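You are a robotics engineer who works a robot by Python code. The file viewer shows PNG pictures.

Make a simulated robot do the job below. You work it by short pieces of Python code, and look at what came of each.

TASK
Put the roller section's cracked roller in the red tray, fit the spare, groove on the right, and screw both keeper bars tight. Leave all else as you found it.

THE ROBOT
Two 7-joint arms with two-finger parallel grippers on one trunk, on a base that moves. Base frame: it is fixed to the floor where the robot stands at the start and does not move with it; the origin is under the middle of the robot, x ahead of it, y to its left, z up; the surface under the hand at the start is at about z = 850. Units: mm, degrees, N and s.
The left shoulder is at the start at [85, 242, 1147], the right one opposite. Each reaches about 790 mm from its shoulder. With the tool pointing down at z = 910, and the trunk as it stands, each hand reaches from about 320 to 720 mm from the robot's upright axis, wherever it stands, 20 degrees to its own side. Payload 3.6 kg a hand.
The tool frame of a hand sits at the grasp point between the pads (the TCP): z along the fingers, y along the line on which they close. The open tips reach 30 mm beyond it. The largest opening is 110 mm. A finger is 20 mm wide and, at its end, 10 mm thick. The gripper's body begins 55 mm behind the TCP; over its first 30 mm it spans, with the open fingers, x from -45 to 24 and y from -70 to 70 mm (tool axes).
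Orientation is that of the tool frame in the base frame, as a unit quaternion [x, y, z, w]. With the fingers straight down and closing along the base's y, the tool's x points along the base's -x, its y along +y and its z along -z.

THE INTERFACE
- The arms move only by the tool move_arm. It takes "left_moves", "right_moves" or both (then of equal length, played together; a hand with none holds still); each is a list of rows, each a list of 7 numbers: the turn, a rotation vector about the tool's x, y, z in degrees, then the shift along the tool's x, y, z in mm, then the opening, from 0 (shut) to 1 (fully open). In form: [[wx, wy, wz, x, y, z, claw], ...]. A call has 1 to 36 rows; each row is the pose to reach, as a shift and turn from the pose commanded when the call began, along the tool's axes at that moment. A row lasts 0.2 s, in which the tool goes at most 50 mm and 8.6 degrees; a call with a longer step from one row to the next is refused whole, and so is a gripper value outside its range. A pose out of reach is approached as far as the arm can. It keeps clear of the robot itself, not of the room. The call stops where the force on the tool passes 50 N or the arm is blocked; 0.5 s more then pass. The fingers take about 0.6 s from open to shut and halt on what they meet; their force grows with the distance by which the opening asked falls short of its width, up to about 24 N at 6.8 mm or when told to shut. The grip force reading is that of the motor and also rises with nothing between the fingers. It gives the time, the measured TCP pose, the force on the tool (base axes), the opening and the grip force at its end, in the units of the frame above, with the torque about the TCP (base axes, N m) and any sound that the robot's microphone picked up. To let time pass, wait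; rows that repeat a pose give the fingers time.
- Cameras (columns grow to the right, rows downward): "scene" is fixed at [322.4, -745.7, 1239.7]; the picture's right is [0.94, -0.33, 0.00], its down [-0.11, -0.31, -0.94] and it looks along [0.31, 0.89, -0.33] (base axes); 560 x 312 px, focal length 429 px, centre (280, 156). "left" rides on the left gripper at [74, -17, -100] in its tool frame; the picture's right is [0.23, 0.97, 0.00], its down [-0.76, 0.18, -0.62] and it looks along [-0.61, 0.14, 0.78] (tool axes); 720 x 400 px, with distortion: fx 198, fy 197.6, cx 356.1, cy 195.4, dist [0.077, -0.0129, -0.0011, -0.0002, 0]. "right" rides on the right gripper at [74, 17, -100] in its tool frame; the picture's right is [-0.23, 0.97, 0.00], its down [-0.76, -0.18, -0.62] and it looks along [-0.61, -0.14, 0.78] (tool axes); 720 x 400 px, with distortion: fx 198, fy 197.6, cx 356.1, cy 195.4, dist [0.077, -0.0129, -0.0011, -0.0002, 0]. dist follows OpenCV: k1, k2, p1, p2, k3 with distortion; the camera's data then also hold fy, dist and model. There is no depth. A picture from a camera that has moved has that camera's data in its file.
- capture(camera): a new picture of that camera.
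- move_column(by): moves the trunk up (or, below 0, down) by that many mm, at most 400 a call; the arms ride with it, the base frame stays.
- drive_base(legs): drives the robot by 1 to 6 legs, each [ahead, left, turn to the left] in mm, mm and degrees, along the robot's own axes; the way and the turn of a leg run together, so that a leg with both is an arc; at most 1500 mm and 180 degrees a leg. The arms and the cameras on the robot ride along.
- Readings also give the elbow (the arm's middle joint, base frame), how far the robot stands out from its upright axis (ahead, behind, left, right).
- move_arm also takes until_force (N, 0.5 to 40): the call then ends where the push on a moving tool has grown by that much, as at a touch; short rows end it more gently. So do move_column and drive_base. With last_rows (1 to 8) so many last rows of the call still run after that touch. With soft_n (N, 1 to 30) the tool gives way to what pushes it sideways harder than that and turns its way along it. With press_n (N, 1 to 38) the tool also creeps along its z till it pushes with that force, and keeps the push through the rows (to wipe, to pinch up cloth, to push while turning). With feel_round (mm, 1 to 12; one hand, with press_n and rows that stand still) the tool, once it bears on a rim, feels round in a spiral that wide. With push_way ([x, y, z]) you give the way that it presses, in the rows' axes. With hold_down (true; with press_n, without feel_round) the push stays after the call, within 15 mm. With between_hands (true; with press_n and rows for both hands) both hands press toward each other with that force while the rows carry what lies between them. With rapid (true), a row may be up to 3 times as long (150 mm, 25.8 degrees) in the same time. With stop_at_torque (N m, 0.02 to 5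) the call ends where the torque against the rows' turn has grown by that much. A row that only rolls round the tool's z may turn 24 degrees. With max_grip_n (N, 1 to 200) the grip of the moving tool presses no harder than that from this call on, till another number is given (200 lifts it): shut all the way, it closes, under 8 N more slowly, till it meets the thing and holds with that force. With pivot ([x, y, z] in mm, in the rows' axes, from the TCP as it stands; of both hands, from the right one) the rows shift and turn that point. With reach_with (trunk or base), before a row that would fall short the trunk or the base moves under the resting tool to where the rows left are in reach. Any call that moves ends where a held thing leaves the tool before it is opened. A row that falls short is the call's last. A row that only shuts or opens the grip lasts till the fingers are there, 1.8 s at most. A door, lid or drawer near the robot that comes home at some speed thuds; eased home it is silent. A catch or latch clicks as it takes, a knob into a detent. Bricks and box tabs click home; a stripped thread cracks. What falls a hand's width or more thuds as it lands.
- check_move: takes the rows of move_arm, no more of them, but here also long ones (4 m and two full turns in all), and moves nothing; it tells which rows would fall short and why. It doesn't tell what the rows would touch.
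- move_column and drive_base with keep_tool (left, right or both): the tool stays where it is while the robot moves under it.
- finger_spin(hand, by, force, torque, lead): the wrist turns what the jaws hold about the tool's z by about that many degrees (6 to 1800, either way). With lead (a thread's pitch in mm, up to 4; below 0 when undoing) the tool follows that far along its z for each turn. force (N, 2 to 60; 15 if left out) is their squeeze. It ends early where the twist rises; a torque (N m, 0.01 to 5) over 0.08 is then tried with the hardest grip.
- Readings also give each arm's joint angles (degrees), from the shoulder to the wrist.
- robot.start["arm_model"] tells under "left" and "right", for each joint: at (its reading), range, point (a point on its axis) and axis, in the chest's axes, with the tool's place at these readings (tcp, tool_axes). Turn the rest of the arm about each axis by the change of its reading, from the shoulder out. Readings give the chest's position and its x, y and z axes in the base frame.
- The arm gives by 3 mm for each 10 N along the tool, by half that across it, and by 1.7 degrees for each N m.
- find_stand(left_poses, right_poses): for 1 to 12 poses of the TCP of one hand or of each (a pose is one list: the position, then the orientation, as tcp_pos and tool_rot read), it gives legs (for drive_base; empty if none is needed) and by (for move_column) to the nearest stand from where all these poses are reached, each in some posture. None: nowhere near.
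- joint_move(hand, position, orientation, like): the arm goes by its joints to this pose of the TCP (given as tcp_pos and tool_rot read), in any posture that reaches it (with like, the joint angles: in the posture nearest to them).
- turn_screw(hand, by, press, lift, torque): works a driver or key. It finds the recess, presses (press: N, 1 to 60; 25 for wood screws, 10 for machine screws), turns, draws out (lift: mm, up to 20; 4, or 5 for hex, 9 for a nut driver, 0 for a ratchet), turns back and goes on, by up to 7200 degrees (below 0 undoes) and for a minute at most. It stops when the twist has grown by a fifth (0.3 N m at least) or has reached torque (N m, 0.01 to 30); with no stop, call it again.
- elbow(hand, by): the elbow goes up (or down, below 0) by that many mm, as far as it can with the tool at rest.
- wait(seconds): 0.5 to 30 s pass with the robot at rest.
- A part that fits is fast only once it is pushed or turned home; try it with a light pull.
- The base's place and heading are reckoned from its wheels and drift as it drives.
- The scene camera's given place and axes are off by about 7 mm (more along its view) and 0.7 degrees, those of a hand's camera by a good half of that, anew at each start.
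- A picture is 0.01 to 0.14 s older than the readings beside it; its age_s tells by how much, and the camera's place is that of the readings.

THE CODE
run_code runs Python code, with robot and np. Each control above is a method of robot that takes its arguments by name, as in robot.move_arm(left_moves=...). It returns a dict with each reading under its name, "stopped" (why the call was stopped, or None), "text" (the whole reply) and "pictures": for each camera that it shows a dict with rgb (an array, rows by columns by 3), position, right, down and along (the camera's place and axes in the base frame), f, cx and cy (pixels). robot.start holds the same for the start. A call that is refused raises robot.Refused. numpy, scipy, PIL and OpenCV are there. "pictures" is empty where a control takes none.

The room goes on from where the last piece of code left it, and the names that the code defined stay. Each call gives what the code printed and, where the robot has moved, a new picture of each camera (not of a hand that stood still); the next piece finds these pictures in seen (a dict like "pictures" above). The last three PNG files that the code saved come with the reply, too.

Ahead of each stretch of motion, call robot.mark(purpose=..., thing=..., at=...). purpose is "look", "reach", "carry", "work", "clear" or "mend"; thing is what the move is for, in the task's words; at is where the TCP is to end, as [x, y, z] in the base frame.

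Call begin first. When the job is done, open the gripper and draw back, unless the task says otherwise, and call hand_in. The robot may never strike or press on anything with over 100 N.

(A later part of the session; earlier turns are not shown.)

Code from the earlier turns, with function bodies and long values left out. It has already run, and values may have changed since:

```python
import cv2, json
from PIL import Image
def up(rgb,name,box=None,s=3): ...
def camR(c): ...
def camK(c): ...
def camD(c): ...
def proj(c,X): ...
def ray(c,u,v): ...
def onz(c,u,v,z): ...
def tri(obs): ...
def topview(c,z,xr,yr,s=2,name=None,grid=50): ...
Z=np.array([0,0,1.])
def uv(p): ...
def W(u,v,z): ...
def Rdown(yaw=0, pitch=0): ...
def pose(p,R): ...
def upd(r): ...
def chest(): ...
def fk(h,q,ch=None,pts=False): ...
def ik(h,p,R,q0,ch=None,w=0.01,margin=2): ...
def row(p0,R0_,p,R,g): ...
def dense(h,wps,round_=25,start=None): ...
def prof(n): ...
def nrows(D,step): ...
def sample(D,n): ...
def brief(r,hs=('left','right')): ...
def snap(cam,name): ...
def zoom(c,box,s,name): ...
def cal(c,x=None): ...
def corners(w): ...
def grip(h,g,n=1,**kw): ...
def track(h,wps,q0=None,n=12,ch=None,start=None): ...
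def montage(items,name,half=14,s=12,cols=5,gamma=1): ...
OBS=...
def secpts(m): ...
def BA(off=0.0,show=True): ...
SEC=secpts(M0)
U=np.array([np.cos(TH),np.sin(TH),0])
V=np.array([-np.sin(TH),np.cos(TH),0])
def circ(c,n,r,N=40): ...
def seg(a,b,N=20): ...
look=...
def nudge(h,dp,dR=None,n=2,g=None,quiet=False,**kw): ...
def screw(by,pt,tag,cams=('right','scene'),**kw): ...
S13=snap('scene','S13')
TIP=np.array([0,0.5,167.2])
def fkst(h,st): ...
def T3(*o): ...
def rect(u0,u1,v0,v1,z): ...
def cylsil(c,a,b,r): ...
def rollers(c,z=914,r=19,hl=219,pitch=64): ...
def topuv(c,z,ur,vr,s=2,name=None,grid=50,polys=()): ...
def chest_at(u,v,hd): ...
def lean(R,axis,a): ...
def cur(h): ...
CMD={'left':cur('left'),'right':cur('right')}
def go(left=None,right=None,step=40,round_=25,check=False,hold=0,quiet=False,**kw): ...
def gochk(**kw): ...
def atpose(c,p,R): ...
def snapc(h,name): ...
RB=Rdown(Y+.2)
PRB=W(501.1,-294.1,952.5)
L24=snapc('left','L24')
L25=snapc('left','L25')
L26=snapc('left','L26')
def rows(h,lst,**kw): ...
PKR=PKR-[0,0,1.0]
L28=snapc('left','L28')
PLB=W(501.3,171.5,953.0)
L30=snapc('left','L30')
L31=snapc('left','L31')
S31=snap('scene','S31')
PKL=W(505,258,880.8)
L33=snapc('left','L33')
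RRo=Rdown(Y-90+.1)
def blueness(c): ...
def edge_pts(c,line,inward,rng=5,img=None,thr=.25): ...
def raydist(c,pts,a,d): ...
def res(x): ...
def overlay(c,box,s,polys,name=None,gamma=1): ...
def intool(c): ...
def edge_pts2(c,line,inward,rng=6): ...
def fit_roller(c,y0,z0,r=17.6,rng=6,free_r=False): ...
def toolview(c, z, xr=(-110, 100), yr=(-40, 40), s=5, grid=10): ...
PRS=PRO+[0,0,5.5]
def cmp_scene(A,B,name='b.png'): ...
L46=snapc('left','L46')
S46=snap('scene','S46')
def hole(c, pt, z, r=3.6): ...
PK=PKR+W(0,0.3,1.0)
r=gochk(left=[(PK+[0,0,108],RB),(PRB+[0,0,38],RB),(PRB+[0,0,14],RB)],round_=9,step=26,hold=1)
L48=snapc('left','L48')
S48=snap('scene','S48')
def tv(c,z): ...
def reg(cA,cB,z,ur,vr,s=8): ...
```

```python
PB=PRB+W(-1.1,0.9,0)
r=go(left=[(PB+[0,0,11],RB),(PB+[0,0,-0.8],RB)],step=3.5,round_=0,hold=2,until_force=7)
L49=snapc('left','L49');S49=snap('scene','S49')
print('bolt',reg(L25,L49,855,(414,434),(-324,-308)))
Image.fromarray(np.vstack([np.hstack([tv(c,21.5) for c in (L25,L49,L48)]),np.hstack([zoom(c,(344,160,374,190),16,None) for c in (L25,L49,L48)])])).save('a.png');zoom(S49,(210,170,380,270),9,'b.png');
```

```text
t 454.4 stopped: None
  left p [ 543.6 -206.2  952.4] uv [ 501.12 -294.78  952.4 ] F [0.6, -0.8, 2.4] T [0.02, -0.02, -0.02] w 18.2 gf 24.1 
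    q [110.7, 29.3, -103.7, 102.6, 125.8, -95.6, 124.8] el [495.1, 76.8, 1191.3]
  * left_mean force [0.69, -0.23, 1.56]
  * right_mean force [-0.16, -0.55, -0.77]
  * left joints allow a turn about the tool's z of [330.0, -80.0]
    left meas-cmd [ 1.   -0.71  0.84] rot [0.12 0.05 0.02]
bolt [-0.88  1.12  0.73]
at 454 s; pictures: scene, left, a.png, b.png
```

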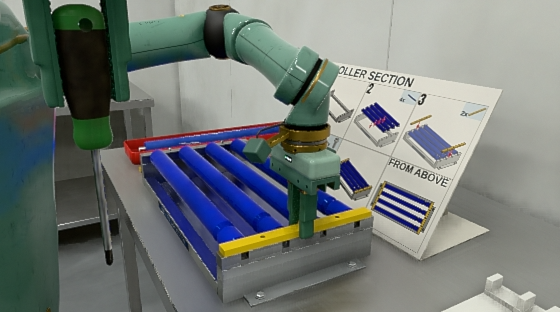

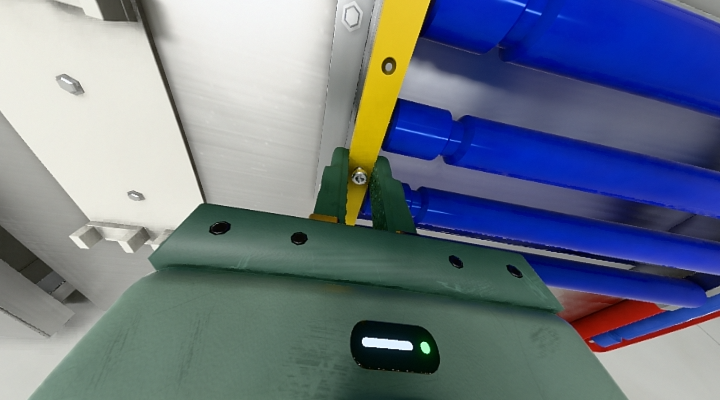

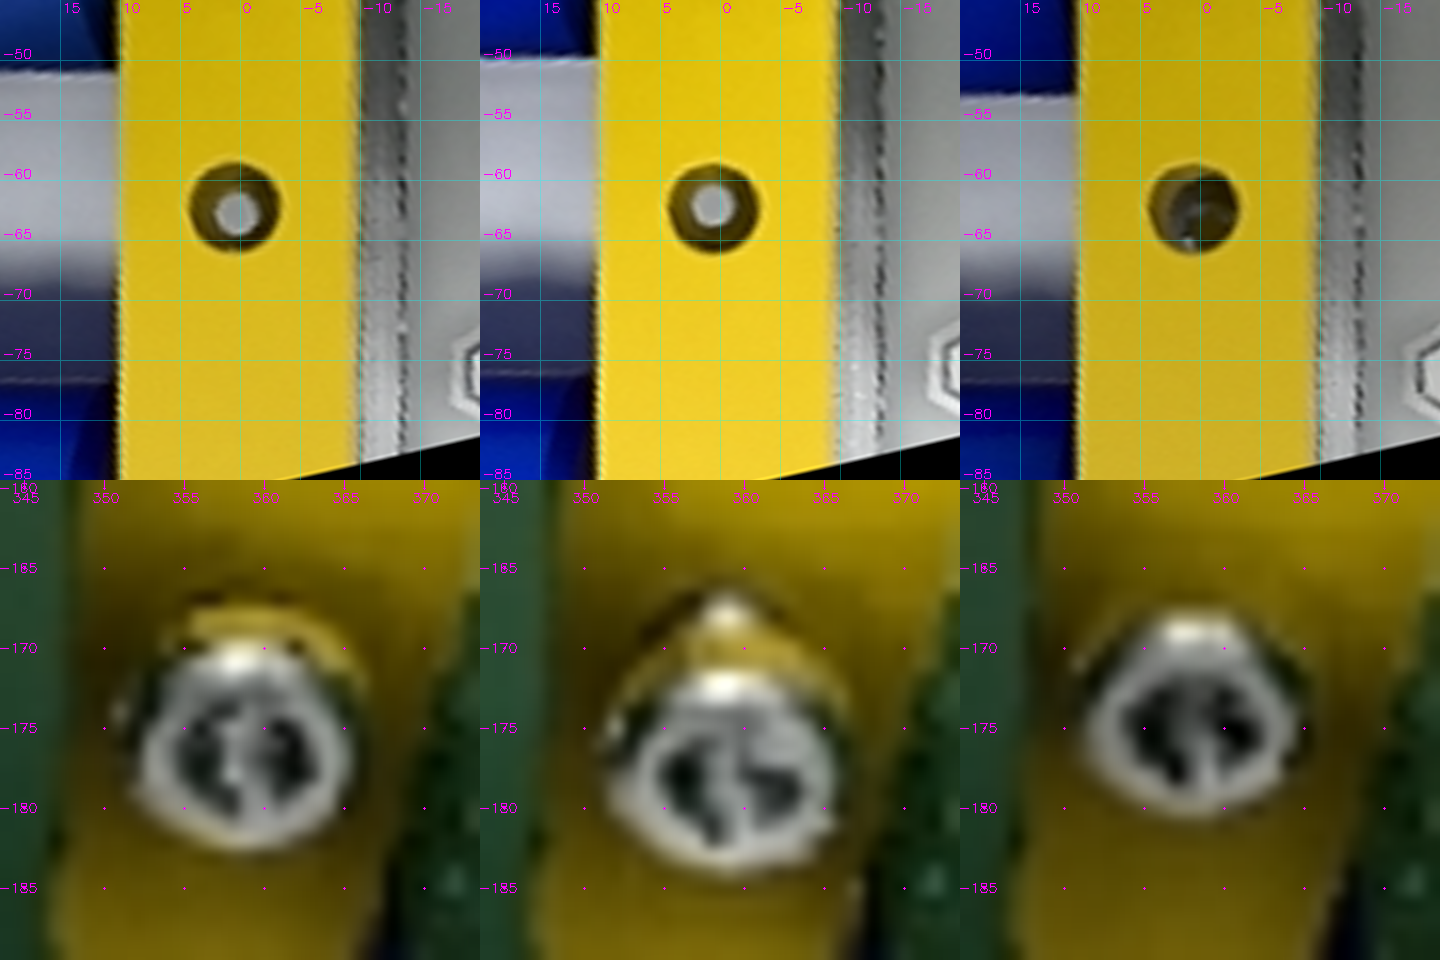

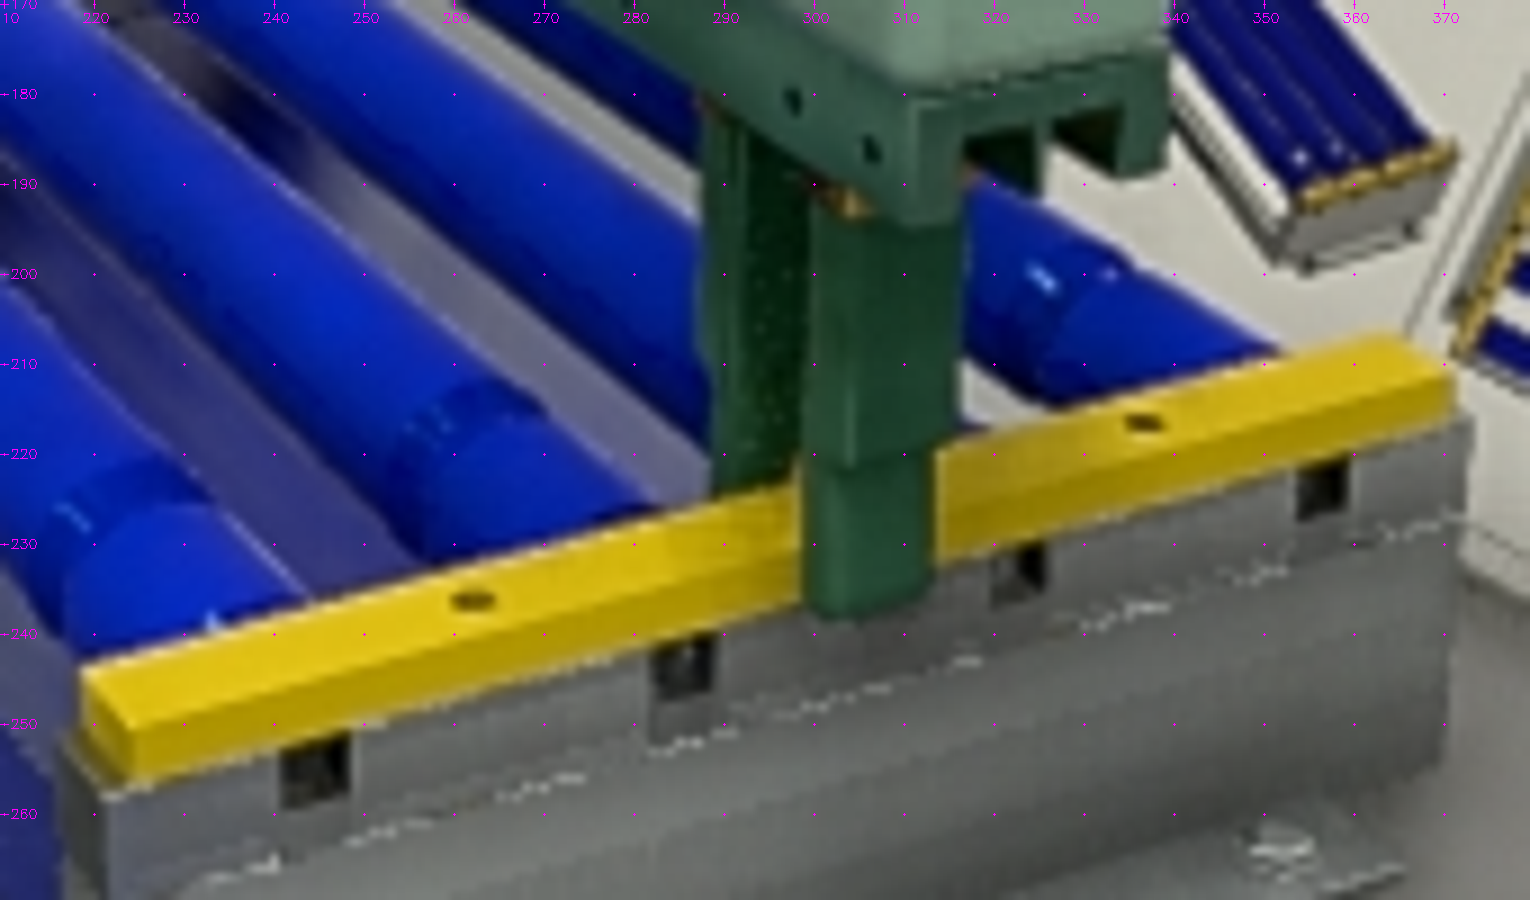

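```python
robot.mark(purpose='clear',thing='right keeper bar',at=list(PB+[0,0,55]))
r=rows('left',[(PB+[0,0,-0.8],RB,.33)])
L50=snapc('left','L50')
robot.mark(purpose='reach',thing='left keeper bar',at=list(PKL))
r=gochk(left=[(PB+[0,0,58],RB,.33),(PKL+[0,0,125],RB,.33),(PKL+[0,0,30],RB,.33)],round_=13,step=45)
L51=snapc('left','L51');S51=snap('scene','S51')
print('ref grasp',hole(L30,W(437.5,171.5,0),931.5),hole(L31,W(437.5,171.5,0),931.5),'released',hole(L33,W(441.5,258.5,0),859.3))
print('now',hole(L51,W(441.5,258.5,0),859.3),hole(L51,W(569.5,258.5,0),859.3))
topuv(L51,859.3,(400,620),(225,295),5,'a.png',grid=10);look([S13,S51],SEC['rs']+[0,0,6],[],'b.png',half=14,s=20);
```

```text
t 455.1 stopped: None
  left p [ 542.2 -205.   950.1] uv [ 499.95 -293.36  950.1 ] F [0.0, 0.0, 0.2] T [-0.01, -0.01, 0.04] w 36.1 gf 0.1 
    q [110.5, 29.3, -103.7, 102.6, 125.7, -95.5, 124.8] el [494.4, 79.3, 1190.8]
  * left_mean force [0.21, 0.23, 0.6]
  * right_mean force [-0.4, -0.28, -0.76]
  * left joints allow a turn about the tool's z of [330.0, -80.0]
19 rows: every row is in reach
t 459.5 stopped: None
  left p [453.7 339.9 909. ] uv [504.45 258.66 909.  ] F [-0.2, 0.6, 0.0] T [0.02, 0.0, 0.0] w 36.1 gf 0.0 
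    q [134.1, 118.0, -116.2, 103.8, 117.5, -120.9, 54.1] el [168.3, 324.4, 1068.3]
  * left joints allow a turn about the tool's z of [250.0, -120.0]
    left meas-cmd [-1.25  0.27 -0.99] rot [ 0.16  0.12 -0.01]
ref grasp [437.38 170.65   7.54] [437.41 171.55   7.54] released [441.65 258.45   7.55]
now [442.4  257.58   7.7 ] [571.94 257.86   7.42]
at 460 s; pictures: scene, left, a.png, b.png
```

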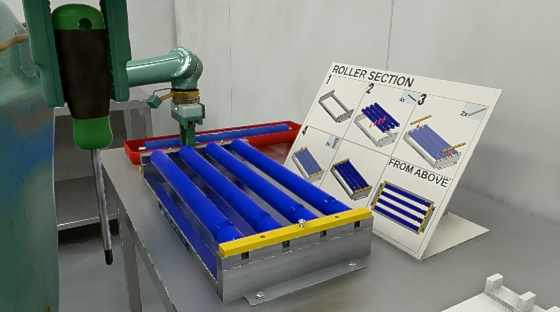

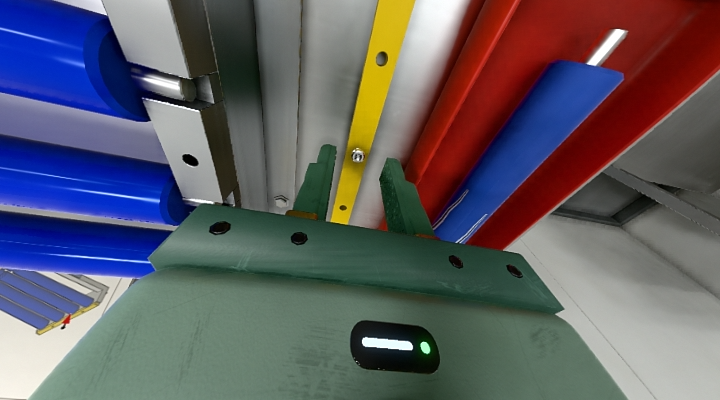

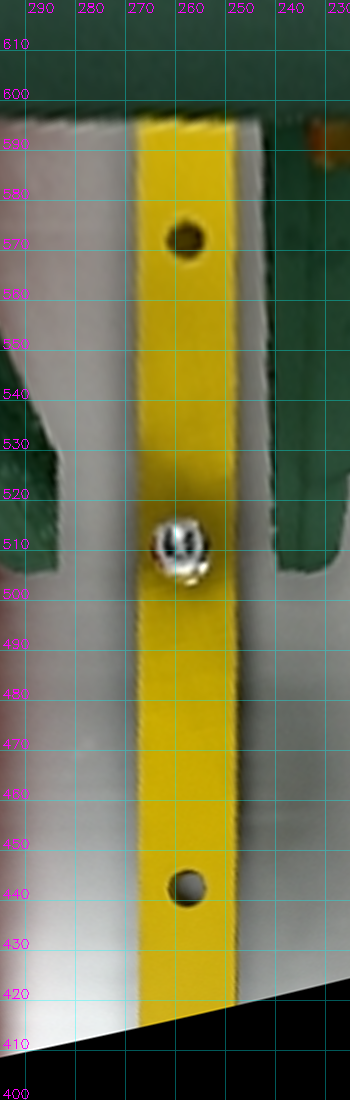

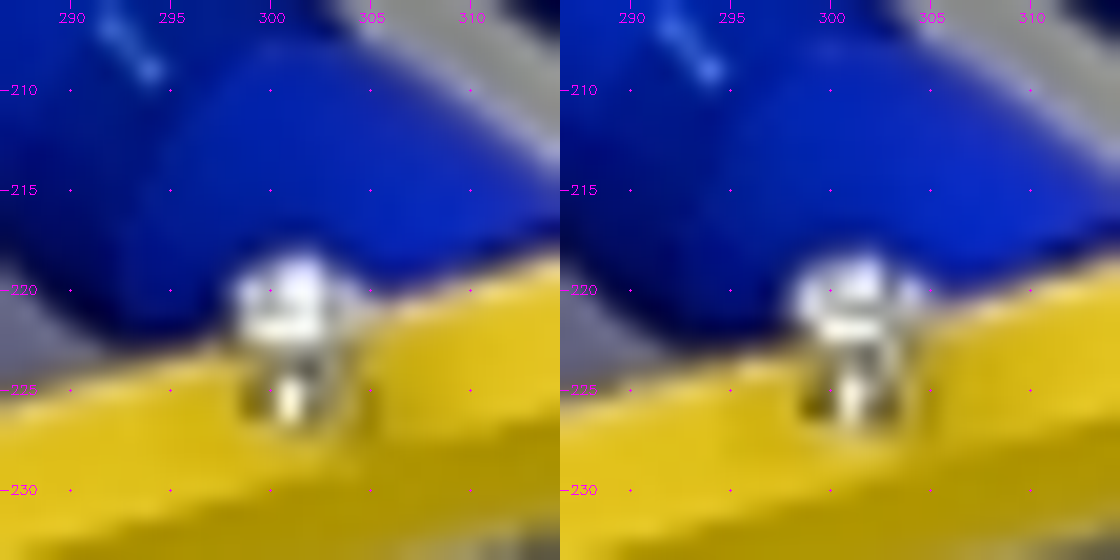

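```python
PK=PKL+W(0.9,-0.7,1.0)
r=go(left=[(PK,RB)],step=14)
r=grip('left',0.0)
assert 16<r['left_grip_width']<21
L52=snapc('left','L52')
robot.mark(purpose='carry',thing='left keeper bar',at=list(PLB))
r=gochk(left=[(PK+[0,0,108],RB),(PLB+[0,0,38],RB),(PLB+[0,0,14],RB)],round_=9,step=26,hold=1)
L53=snapc('left','L53');S53=snap('scene','S53')
def gam(im,g=.6): return (255*(im/255.)**g).astype(np.uint8)
Image.fromarray(gam(np.hstack([tv(L31,21.5),tv(L53,21.5),tv(L31,23.5),tv(L53,37.5)]))).save('a.png')
Image.fromarray(np.vstack([zoom(c,(130,120,260,165),12,None) for c in (S53,S31)])).save('b.png')
print('hole',hole(L31,W(437.5,171.5,0),931.5),hole(L53,W(437.5,171.5,0),945.5))
Image.fromarray(np.hstack([topuv(c,914.5,(400,560),(100,200),6,grid=10) for c in (L31,L53)])).save('c.png')
```

```text
t 460.8 stopped: None
  left p [454.7 338.1 882. ] uv [505.13 256.72 882.  ] F [-0.1, -0.8, -0.6] T [0.0, -0.01, 0.01] w 36.1 gf 0.1 
    q [137.1, 119.1, -122.1, 102.8, 112.4, -116.3, 51.0] el [164.5, 323.0, 1054.9]
  * left joints allow a turn about the tool's z of [240.0, -130.0]
    left meas-cmd [-1.45 -0.57  0.74] rot [ 0.14  0.11 -0.02]
t 461.3 stopped: None
  left p [455.7 338.7 881. ] uv [506.22 257.14 881.  ] F [0.4, -0.1, -0.7] T [0.0, 0.01, -0.01] w 18.2 gf 23.7 
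    q [137.1, 119.1, -122.2, 102.7, 112.3, -116.1, 50.9] el [164.5, 323.0, 1054.9]
  * left_mean force [-0.13, 0.17, 0.01]
  * right_mean force [0.25, 0.24, -0.92]
  * left joints allow a turn about the tool's z of [240.0, -130.0]
11 rows: every row is in reach
t 463.8 stopped: None
  left p [465.7 253.  966.6] uv [501.65 170.98 966.6 ] F [-1.1, -0.5, -0.1] T [0.0, 0.0, -0.02] w 18.2 gf 23.8 
    q [121.6, 110.4, -103.0, 117.6, 129.8, -123.9, 75.2] el [194.0, 334.7, 1113.7]
  * left joints allow a turn about the tool's z of [270.0, -100.0]
    left meas-cmd [-0.51 -0.12  0.38] rot [0.17 0.11 0.  ]
hole [437.41 171.55   7.54] [437.48 171.69   7.47]
at 464 s; pictures: scene, left, a.png, b.png, c.png
```

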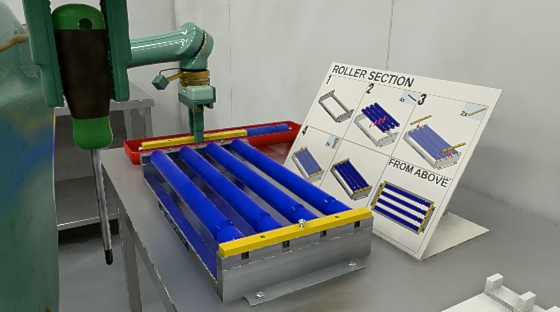

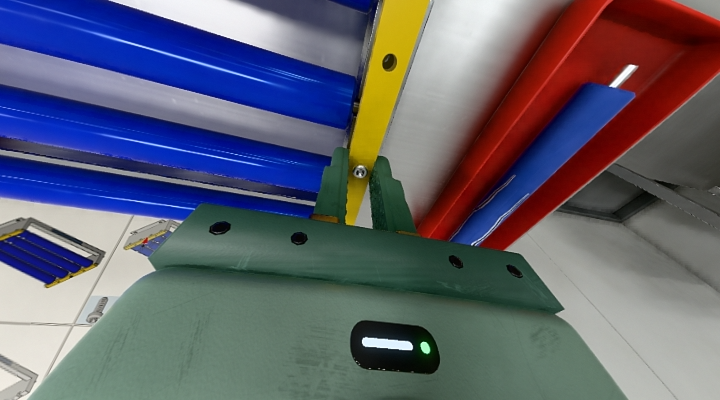

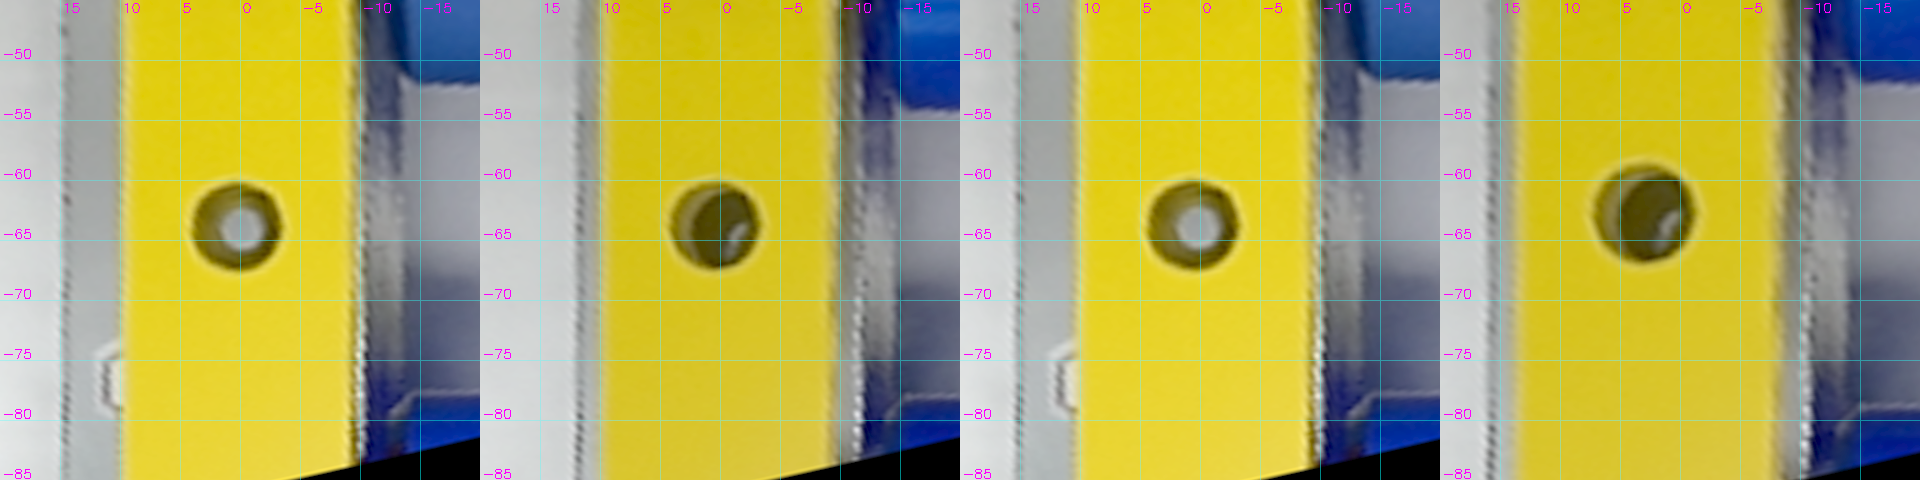

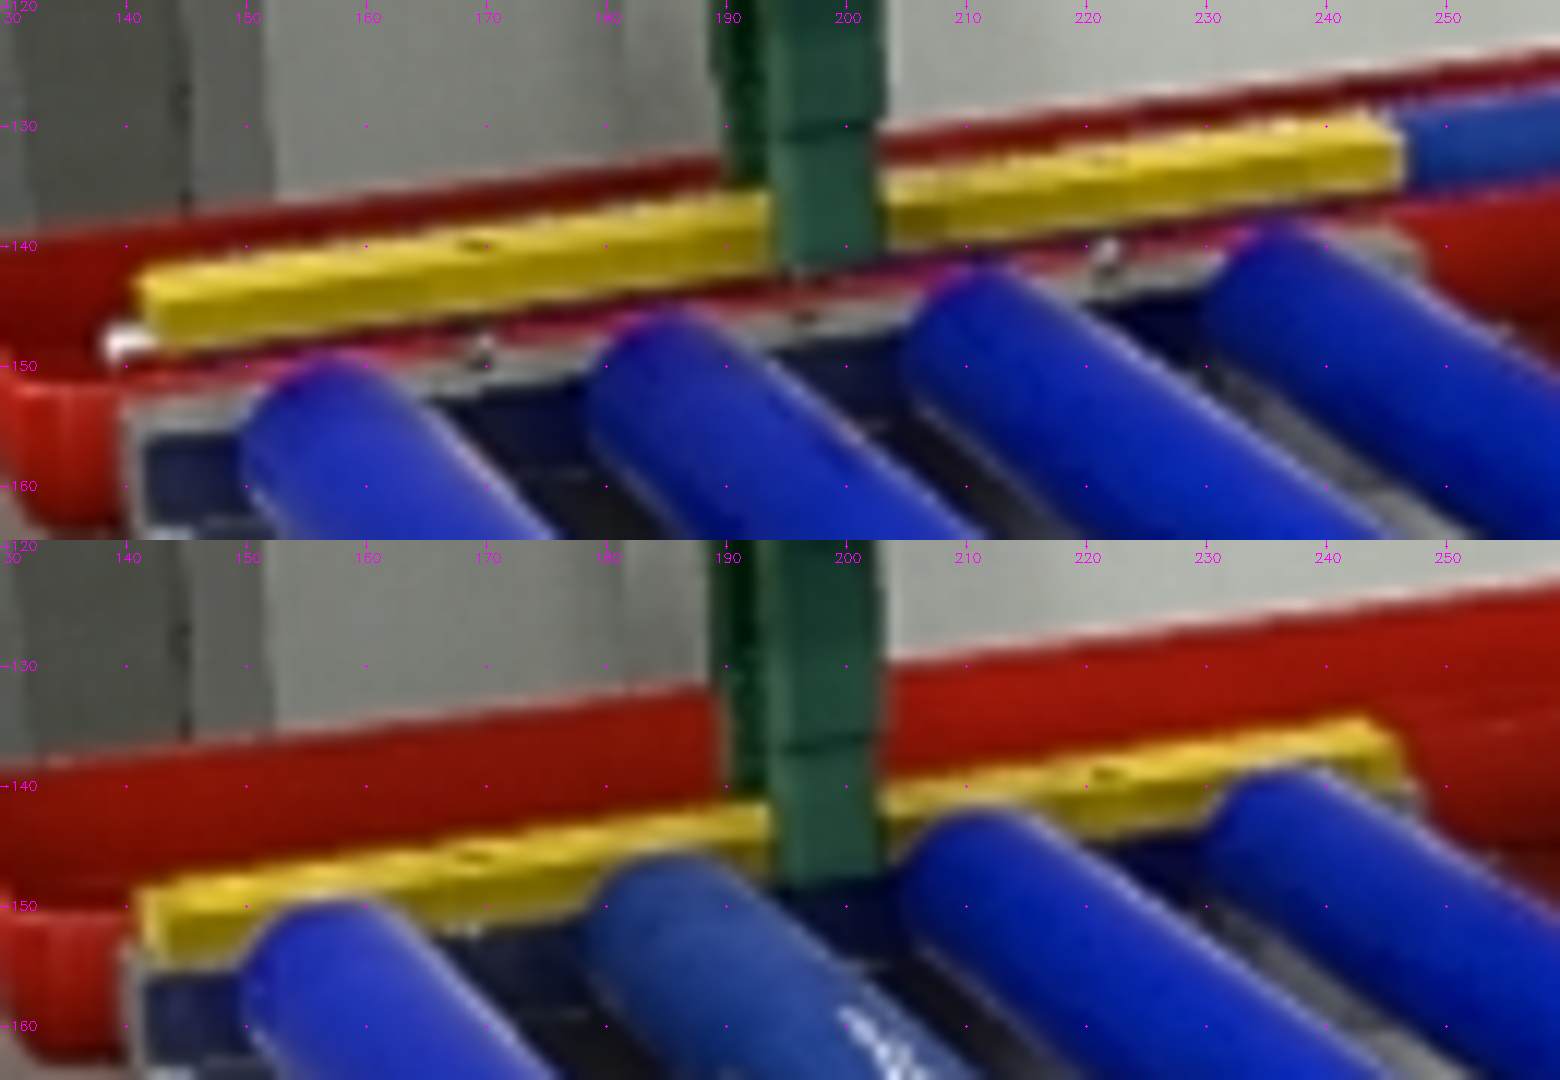

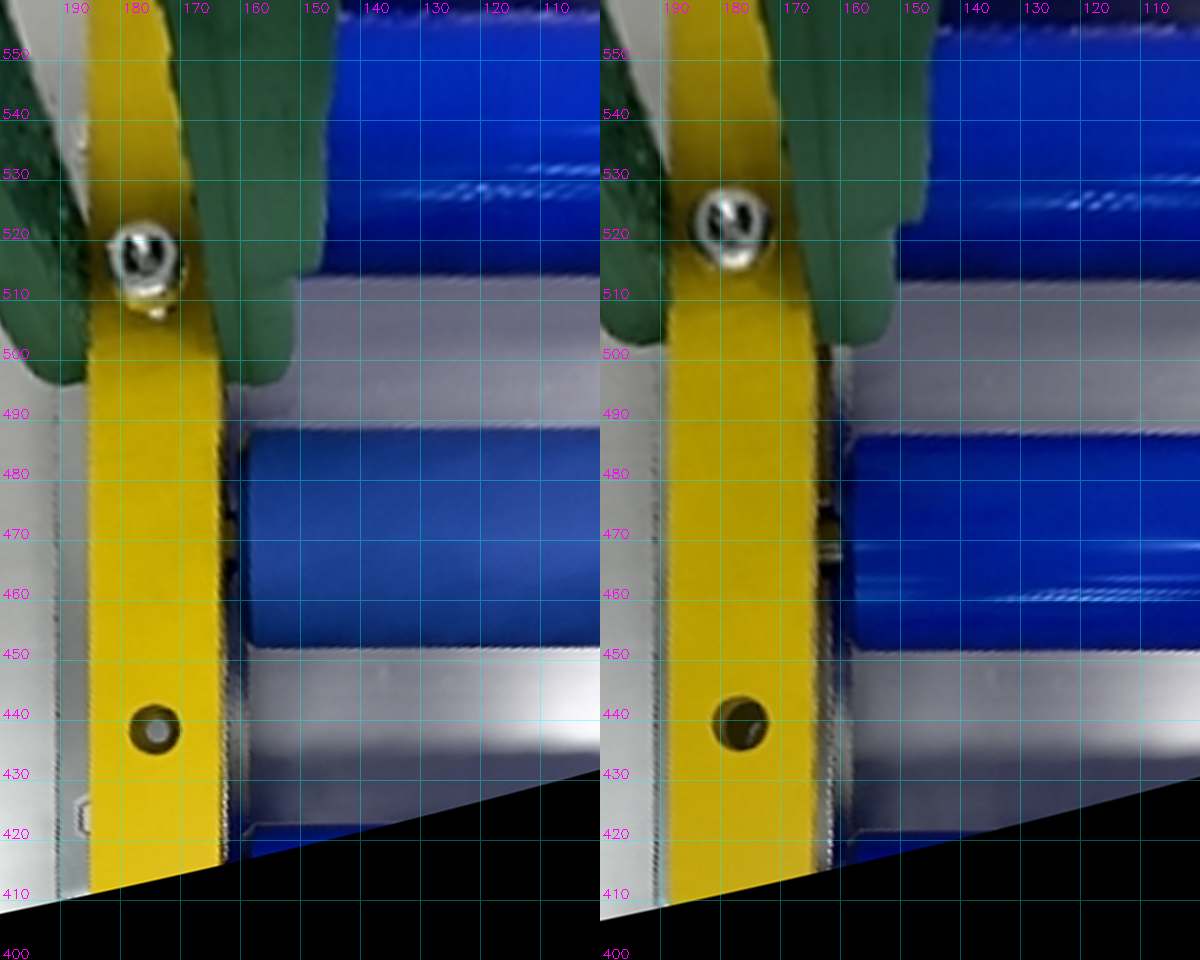

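```python
PB=PLB+W(-0.8,-0.8,0)
r=go(left=[(PB+[0,0,11],RB),(PB+[0,0,-0.6],RB)],step=3.5,round_=0,hold=2,until_force=7)
L54=snapc('left','L54');S54=snap('scene','S54')
Image.fromarray(np.vstack([np.hstack([tv(c,21.5) for c in (L31,L54)]),np.hstack([zoom(c,(344,160,374,190),16,None) for c in (L31,L54)])])).save('a.png')
Image.fromarray(np.vstack([zoom(c,(130,120,260,165),12,None) for c in (S54,S31)])).save('b.png')
```

```text
t 466.0 stopped: None
  left p [465.4 251.8 952.4] uv [501.15 169.85 952.4 ] F [-0.9, 2.8, 0.8] T [0.06, 0.03, 0.02] w 18.2 gf 24.1 
    q [124.4, 111.0, -107.5, 118.1, 126.8, -122.1, 74.4] el [186.7, 332.5, 1103.5]
  * left_mean force [-0.76, 3.2, 0.65]
  * right_mean force [0.22, -0.06, -0.72]
  * left joints allow a turn about the tool's z of [270.0, -100.0]
    left meas-cmd [-0.24 -0.86  1.02] rot [0.26 0.07 0.07]
at 466 s; pictures: scene, left, a.png, b.png
```

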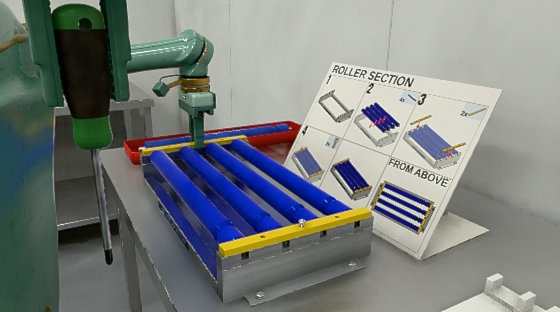

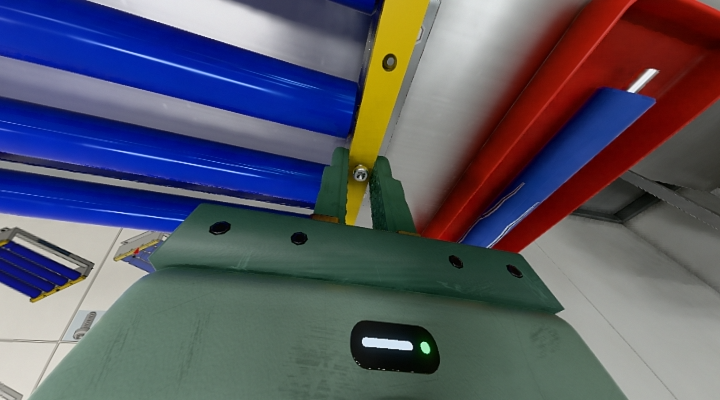

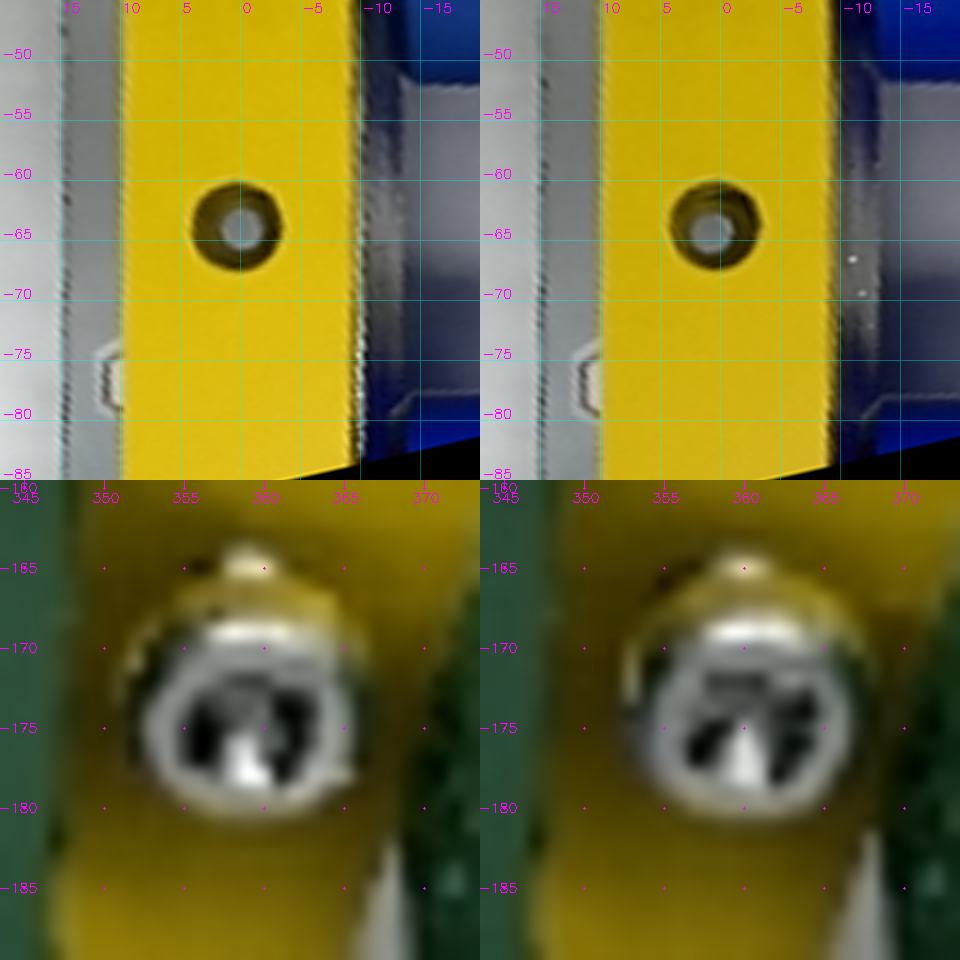

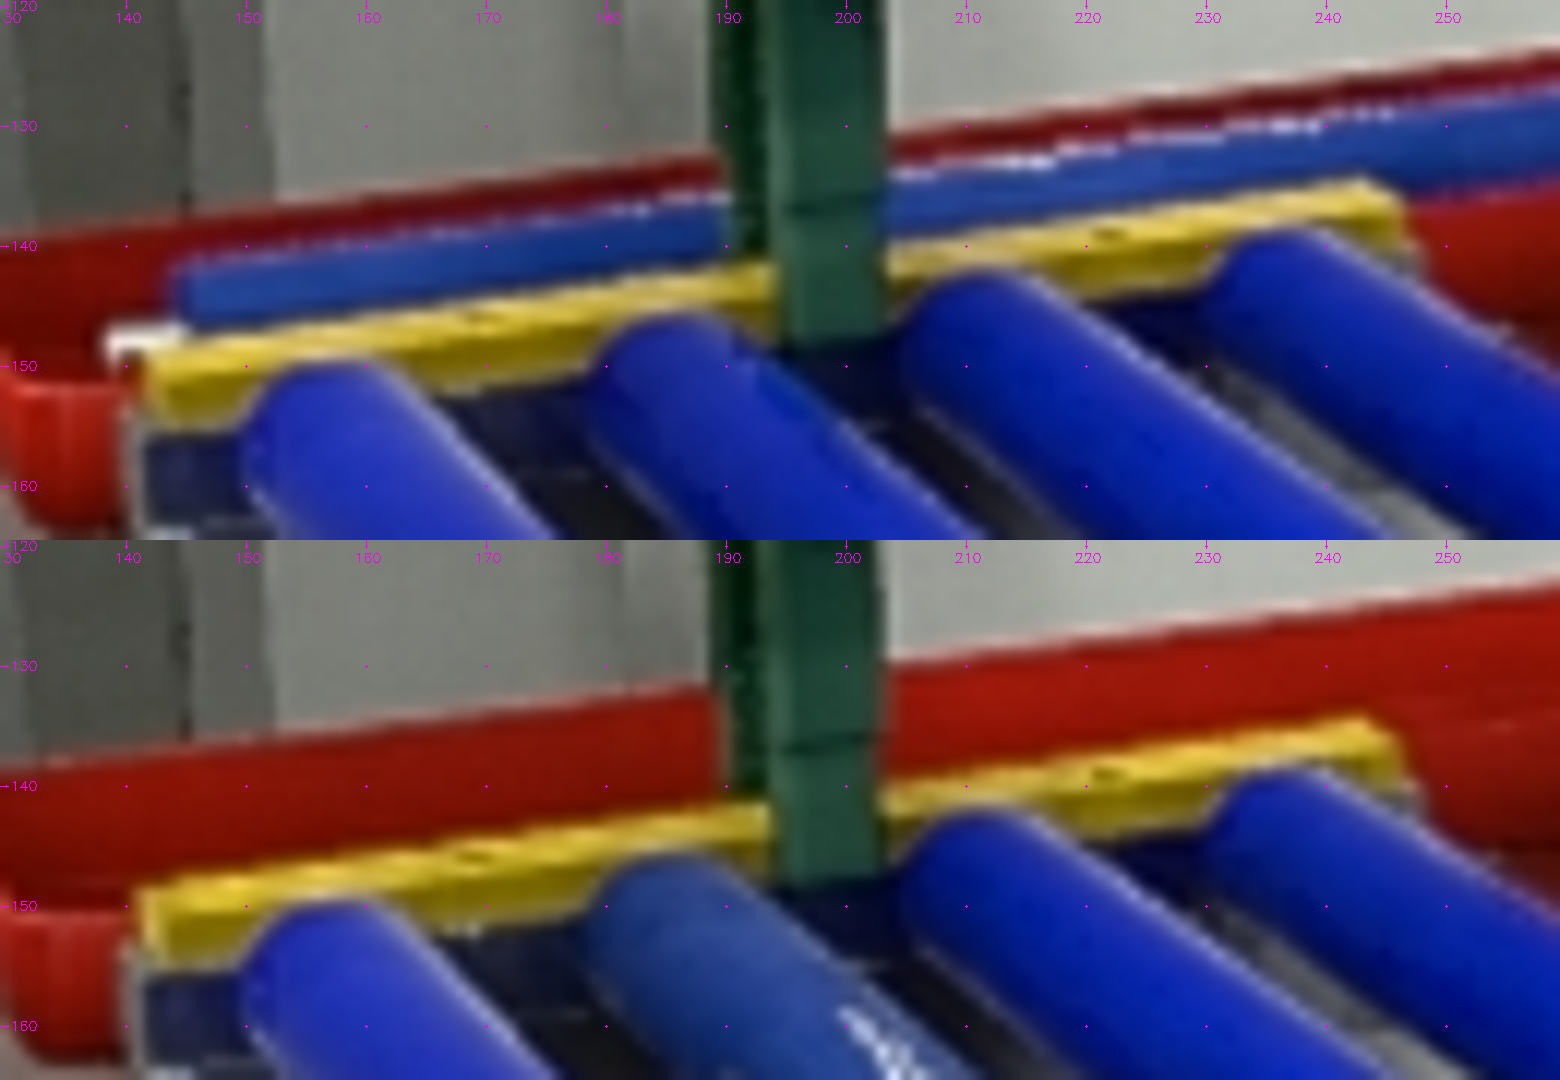

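```python
robot.mark(purpose='clear',thing='left keeper bar',at=list(PB+[0,0,60]))
PB2=PB+W(0,0.8,-0.6)
r=rows('left',[(PB2,RB,0.),(PB2,RB,.33)])
L55=snapc('left','L55')
CMD['right']=cur('right');x_=CMD['right'][1].apply([1,0,0]);yawR=np.degrees(np.arctan2(-x_[1],-x_[0]));print(yawR)
RS=Rdown(yawR);RS_B=W(501.6,-293.8,939.9)
tgt=RS_B+[0,0,16]-RS.apply(TIP)
robot.mark(purpose='reach',thing='right keeper bar screw',at=list(tgt))
r=gochk(left=[(PB+[0,0,70],RB,.35),(W(478,-115,1110),Rdown(-82,45),.5)],right=[(tgt+[0,0,45],RS),(tgt,RS)],round_=12,step=38)
L56=snap('left','L56');R56=snap('right','R56');S56=snap('scene','S56')
p,R=cur('right')
look([R56,S56,L56],RS_B+[0,0,6],[[p+R.apply(TIP)],[RS_B]],half=14,s=20);
```

```text
t 466.7 stopped: None
  left p [465.7 251.9 952. ] uv [501.46 169.9  952.  ] F [-0.5, -0.2, -0.3] T [0.0, 0.0, -0.02] w 35.9 gf 0.0 
    q [124.4, 111.1, -107.6, 118.0, 126.7, -121.8, 74.0] el [190.9, 329.3, 1106.7]
  * left joints allow a turn about the tool's z of [270.0, -100.0]
-77.0531715866988
19 rows: every row is in reach
t 470.8 stopped: None
  left p [ 490.9  -34.  1108.3] uv [ 478.17 -116.16 1108.3 ] F [0.7, 0.9, 0.0] T [-0.03, 0.01, -0.01] w 53.9 gf 0.0 
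    q [139.6, 88.6, -108.5, 129.7, 144.3, -75.8, -5.3] el [295.7, 313.4, 1163.8]
  right p [ 544.4 -204.5 1123.7] uv [ 502.2  -293.24 1123.7 ] F [0.8, 0.0, -0.6] T [0.02, 0.0, -0.01] w 32.6 gf 22.9 
    q [130.6, -13.5, -103.2, 54.9, -90.8, 111.4, -88.1] el [346.4, -414.1, 1289.3]
  * left joints allow a turn about the tool's z of [160.0, -170.0]
  * right joints allow a turn about the tool's z of [260.0, -80.0]
    left meas-cmd [ 0.4  -0.81 -1.42] rot [ 0.18 -0.18  0.17]
    right meas-cmd [1.57 0.83 0.81] rot [ 0.24 -0.01 -0.02]
at 471 s; pictures: scene, right, left, a.png
```

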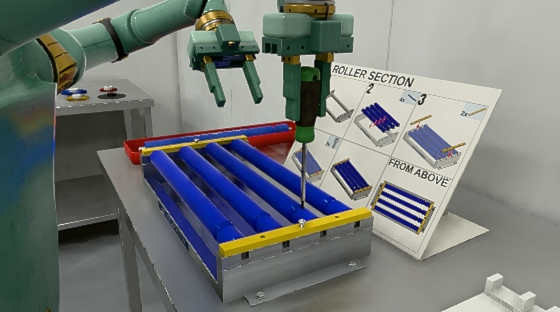

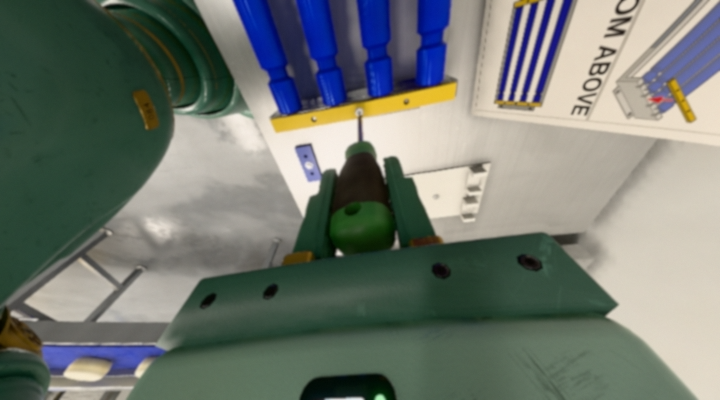

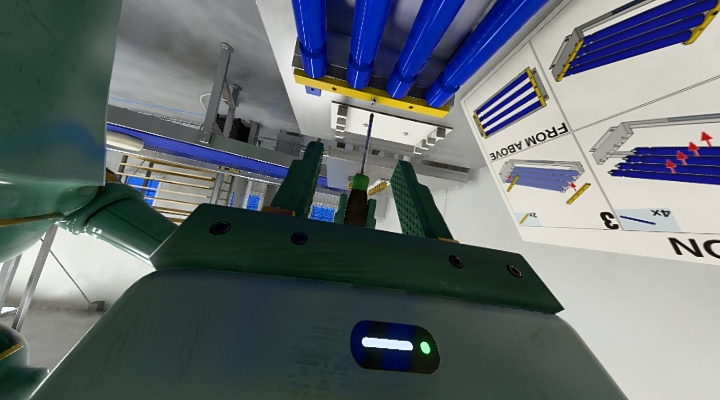

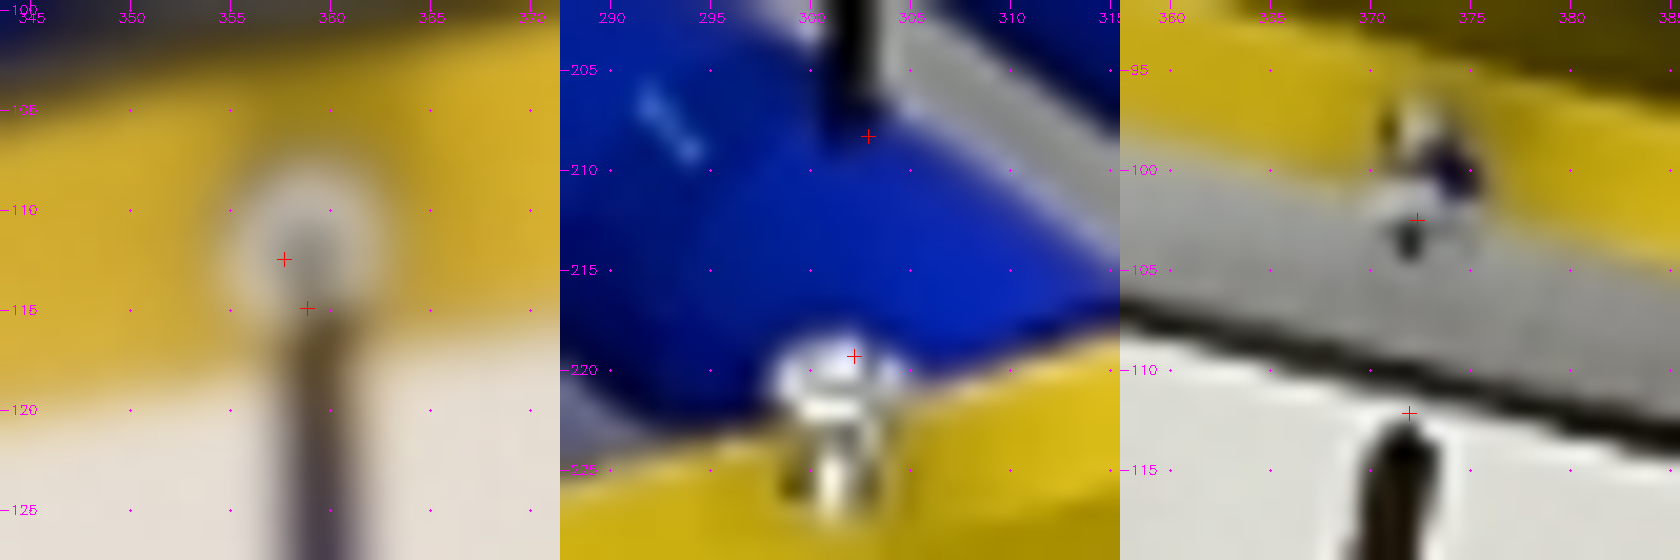

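```python
def offset(P,obs):
    A=[];b=[]
    for c,sc,tp in obs:
        q=proj(cal(c),[P,P+[1,0,0],P+[0,1,0],P+[0,0,1]]);A.append((q[1:]-q[0]).T);b.append(np.array(tp)-sc)
    A=np.vstack(A);b=np.concatenate(b);x=np.linalg.lstsq(A,b,rcond=None)[0];print('tip - screw (uvz)',uv(x),'res',A@x-b);return x
o=offset(RS_B+[0,0,8],[(R56,(358.9,112.2),(359.6,114.8)),(S56,(301.4,220.2),(301.9,209.8)),(L56,(372.3,102.8),(371.8,112.3))])
r=go(right=[(CMD['right'][0]-o+[0,0,5],None)],step=6)
L57=snap('left','L57');R57=snap('right','R57');S57=snap('scene','S57')
look([R57,S57,L57],RS_B+[0,0,6],[],half=14,s=20);
```

```text
tip - screw (uvz) [ 1.17  1.23 16.22] res [ 0.11  0.05  0.05 -0.13 -0.16 -0.18]
t 471.8 stopped: None
  right p [ 543.7 -206.  1110.8] uv [ 501.26 -294.6  1110.8 ] F [-0.3, -0.1, -0.9] T [0.0, 0.01, 0.0] w 32.6 gf 23.7 
    q [129.5, -12.3, -103.0, 57.7, -91.2, 109.3, -85.7] el [346.8, -420.2, 1287.7]
  * right joints allow a turn about the tool's z of [260.0, -80.0]
    right meas-cmd [ 1.58  0.28 -0.1 ] rot [ 0.22 -0.18 -0.06]
at 472 s; pictures: scene, right, a.png
```

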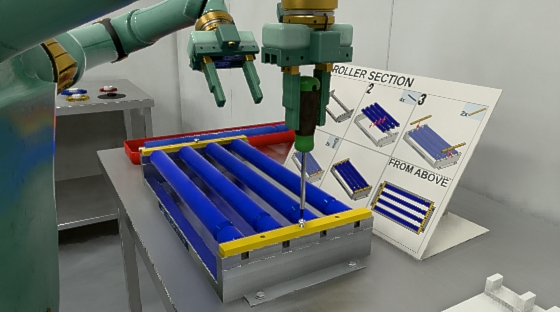

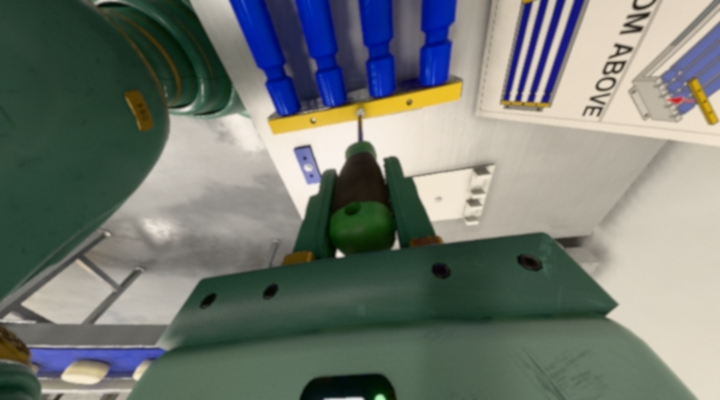

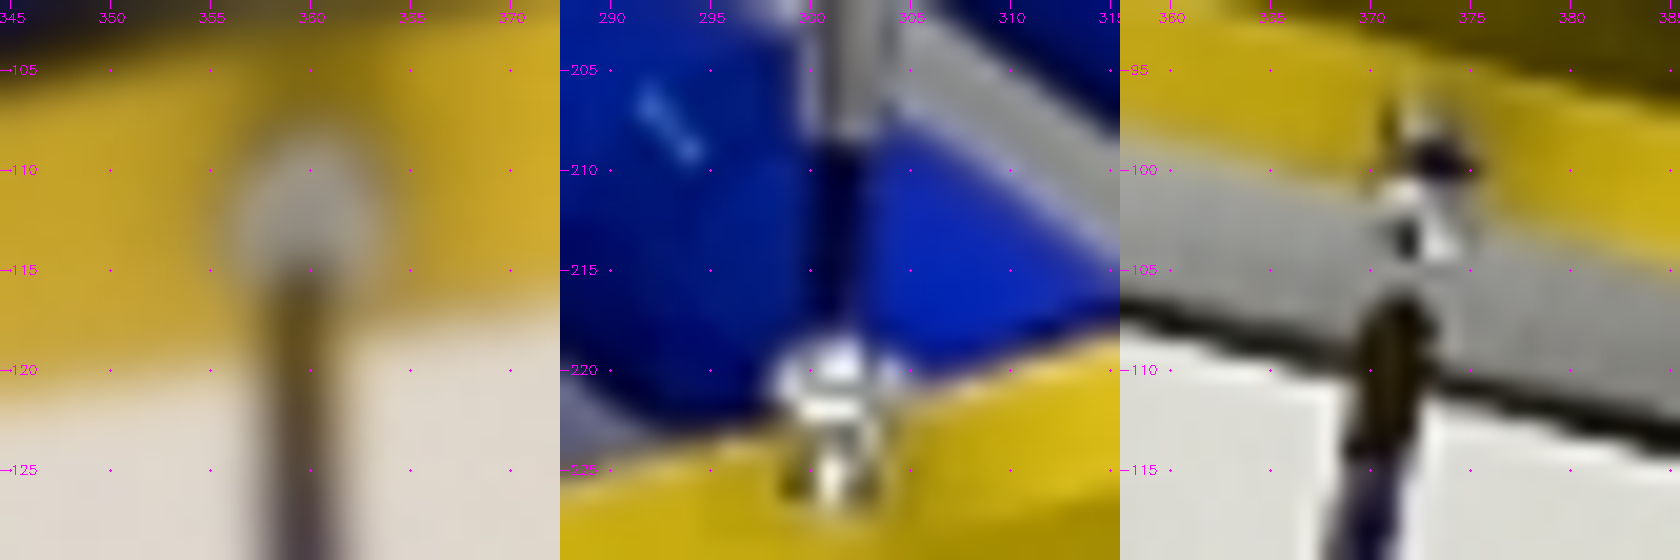

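```python
robot.mark(purpose='work',thing='right keeper bar screw',at=list(RS_B+[0,0,160]))
r,cs=screw(2600,RS_B,'58',cams=('left','right','scene'));tot=r['turned']
look([cs[1],cs[2],cs[0]],RS_B+[0,0,3],[],half=14,s=20);
```

```text
t 525.5 stopped: None
  right p [ 543.6 -204.3 1108.6] uv [ 501.44 -292.9  1108.6 ] F [0.1, -0.3, -0.7] T [0.0, -0.01, 0.01] w 32.7 gf 23.3 
    q [130.2, -12.7, -104.8, 58.3, -88.6, 107.1, 122.3] el [347.0, -418.3, 1288.9]
  * turned 718.0
tip [ 501.9  -292.18  941.18] z axis [  0.33   0.11 -57.3 ]
at 526 s; pictures: scene, right, a.png
```

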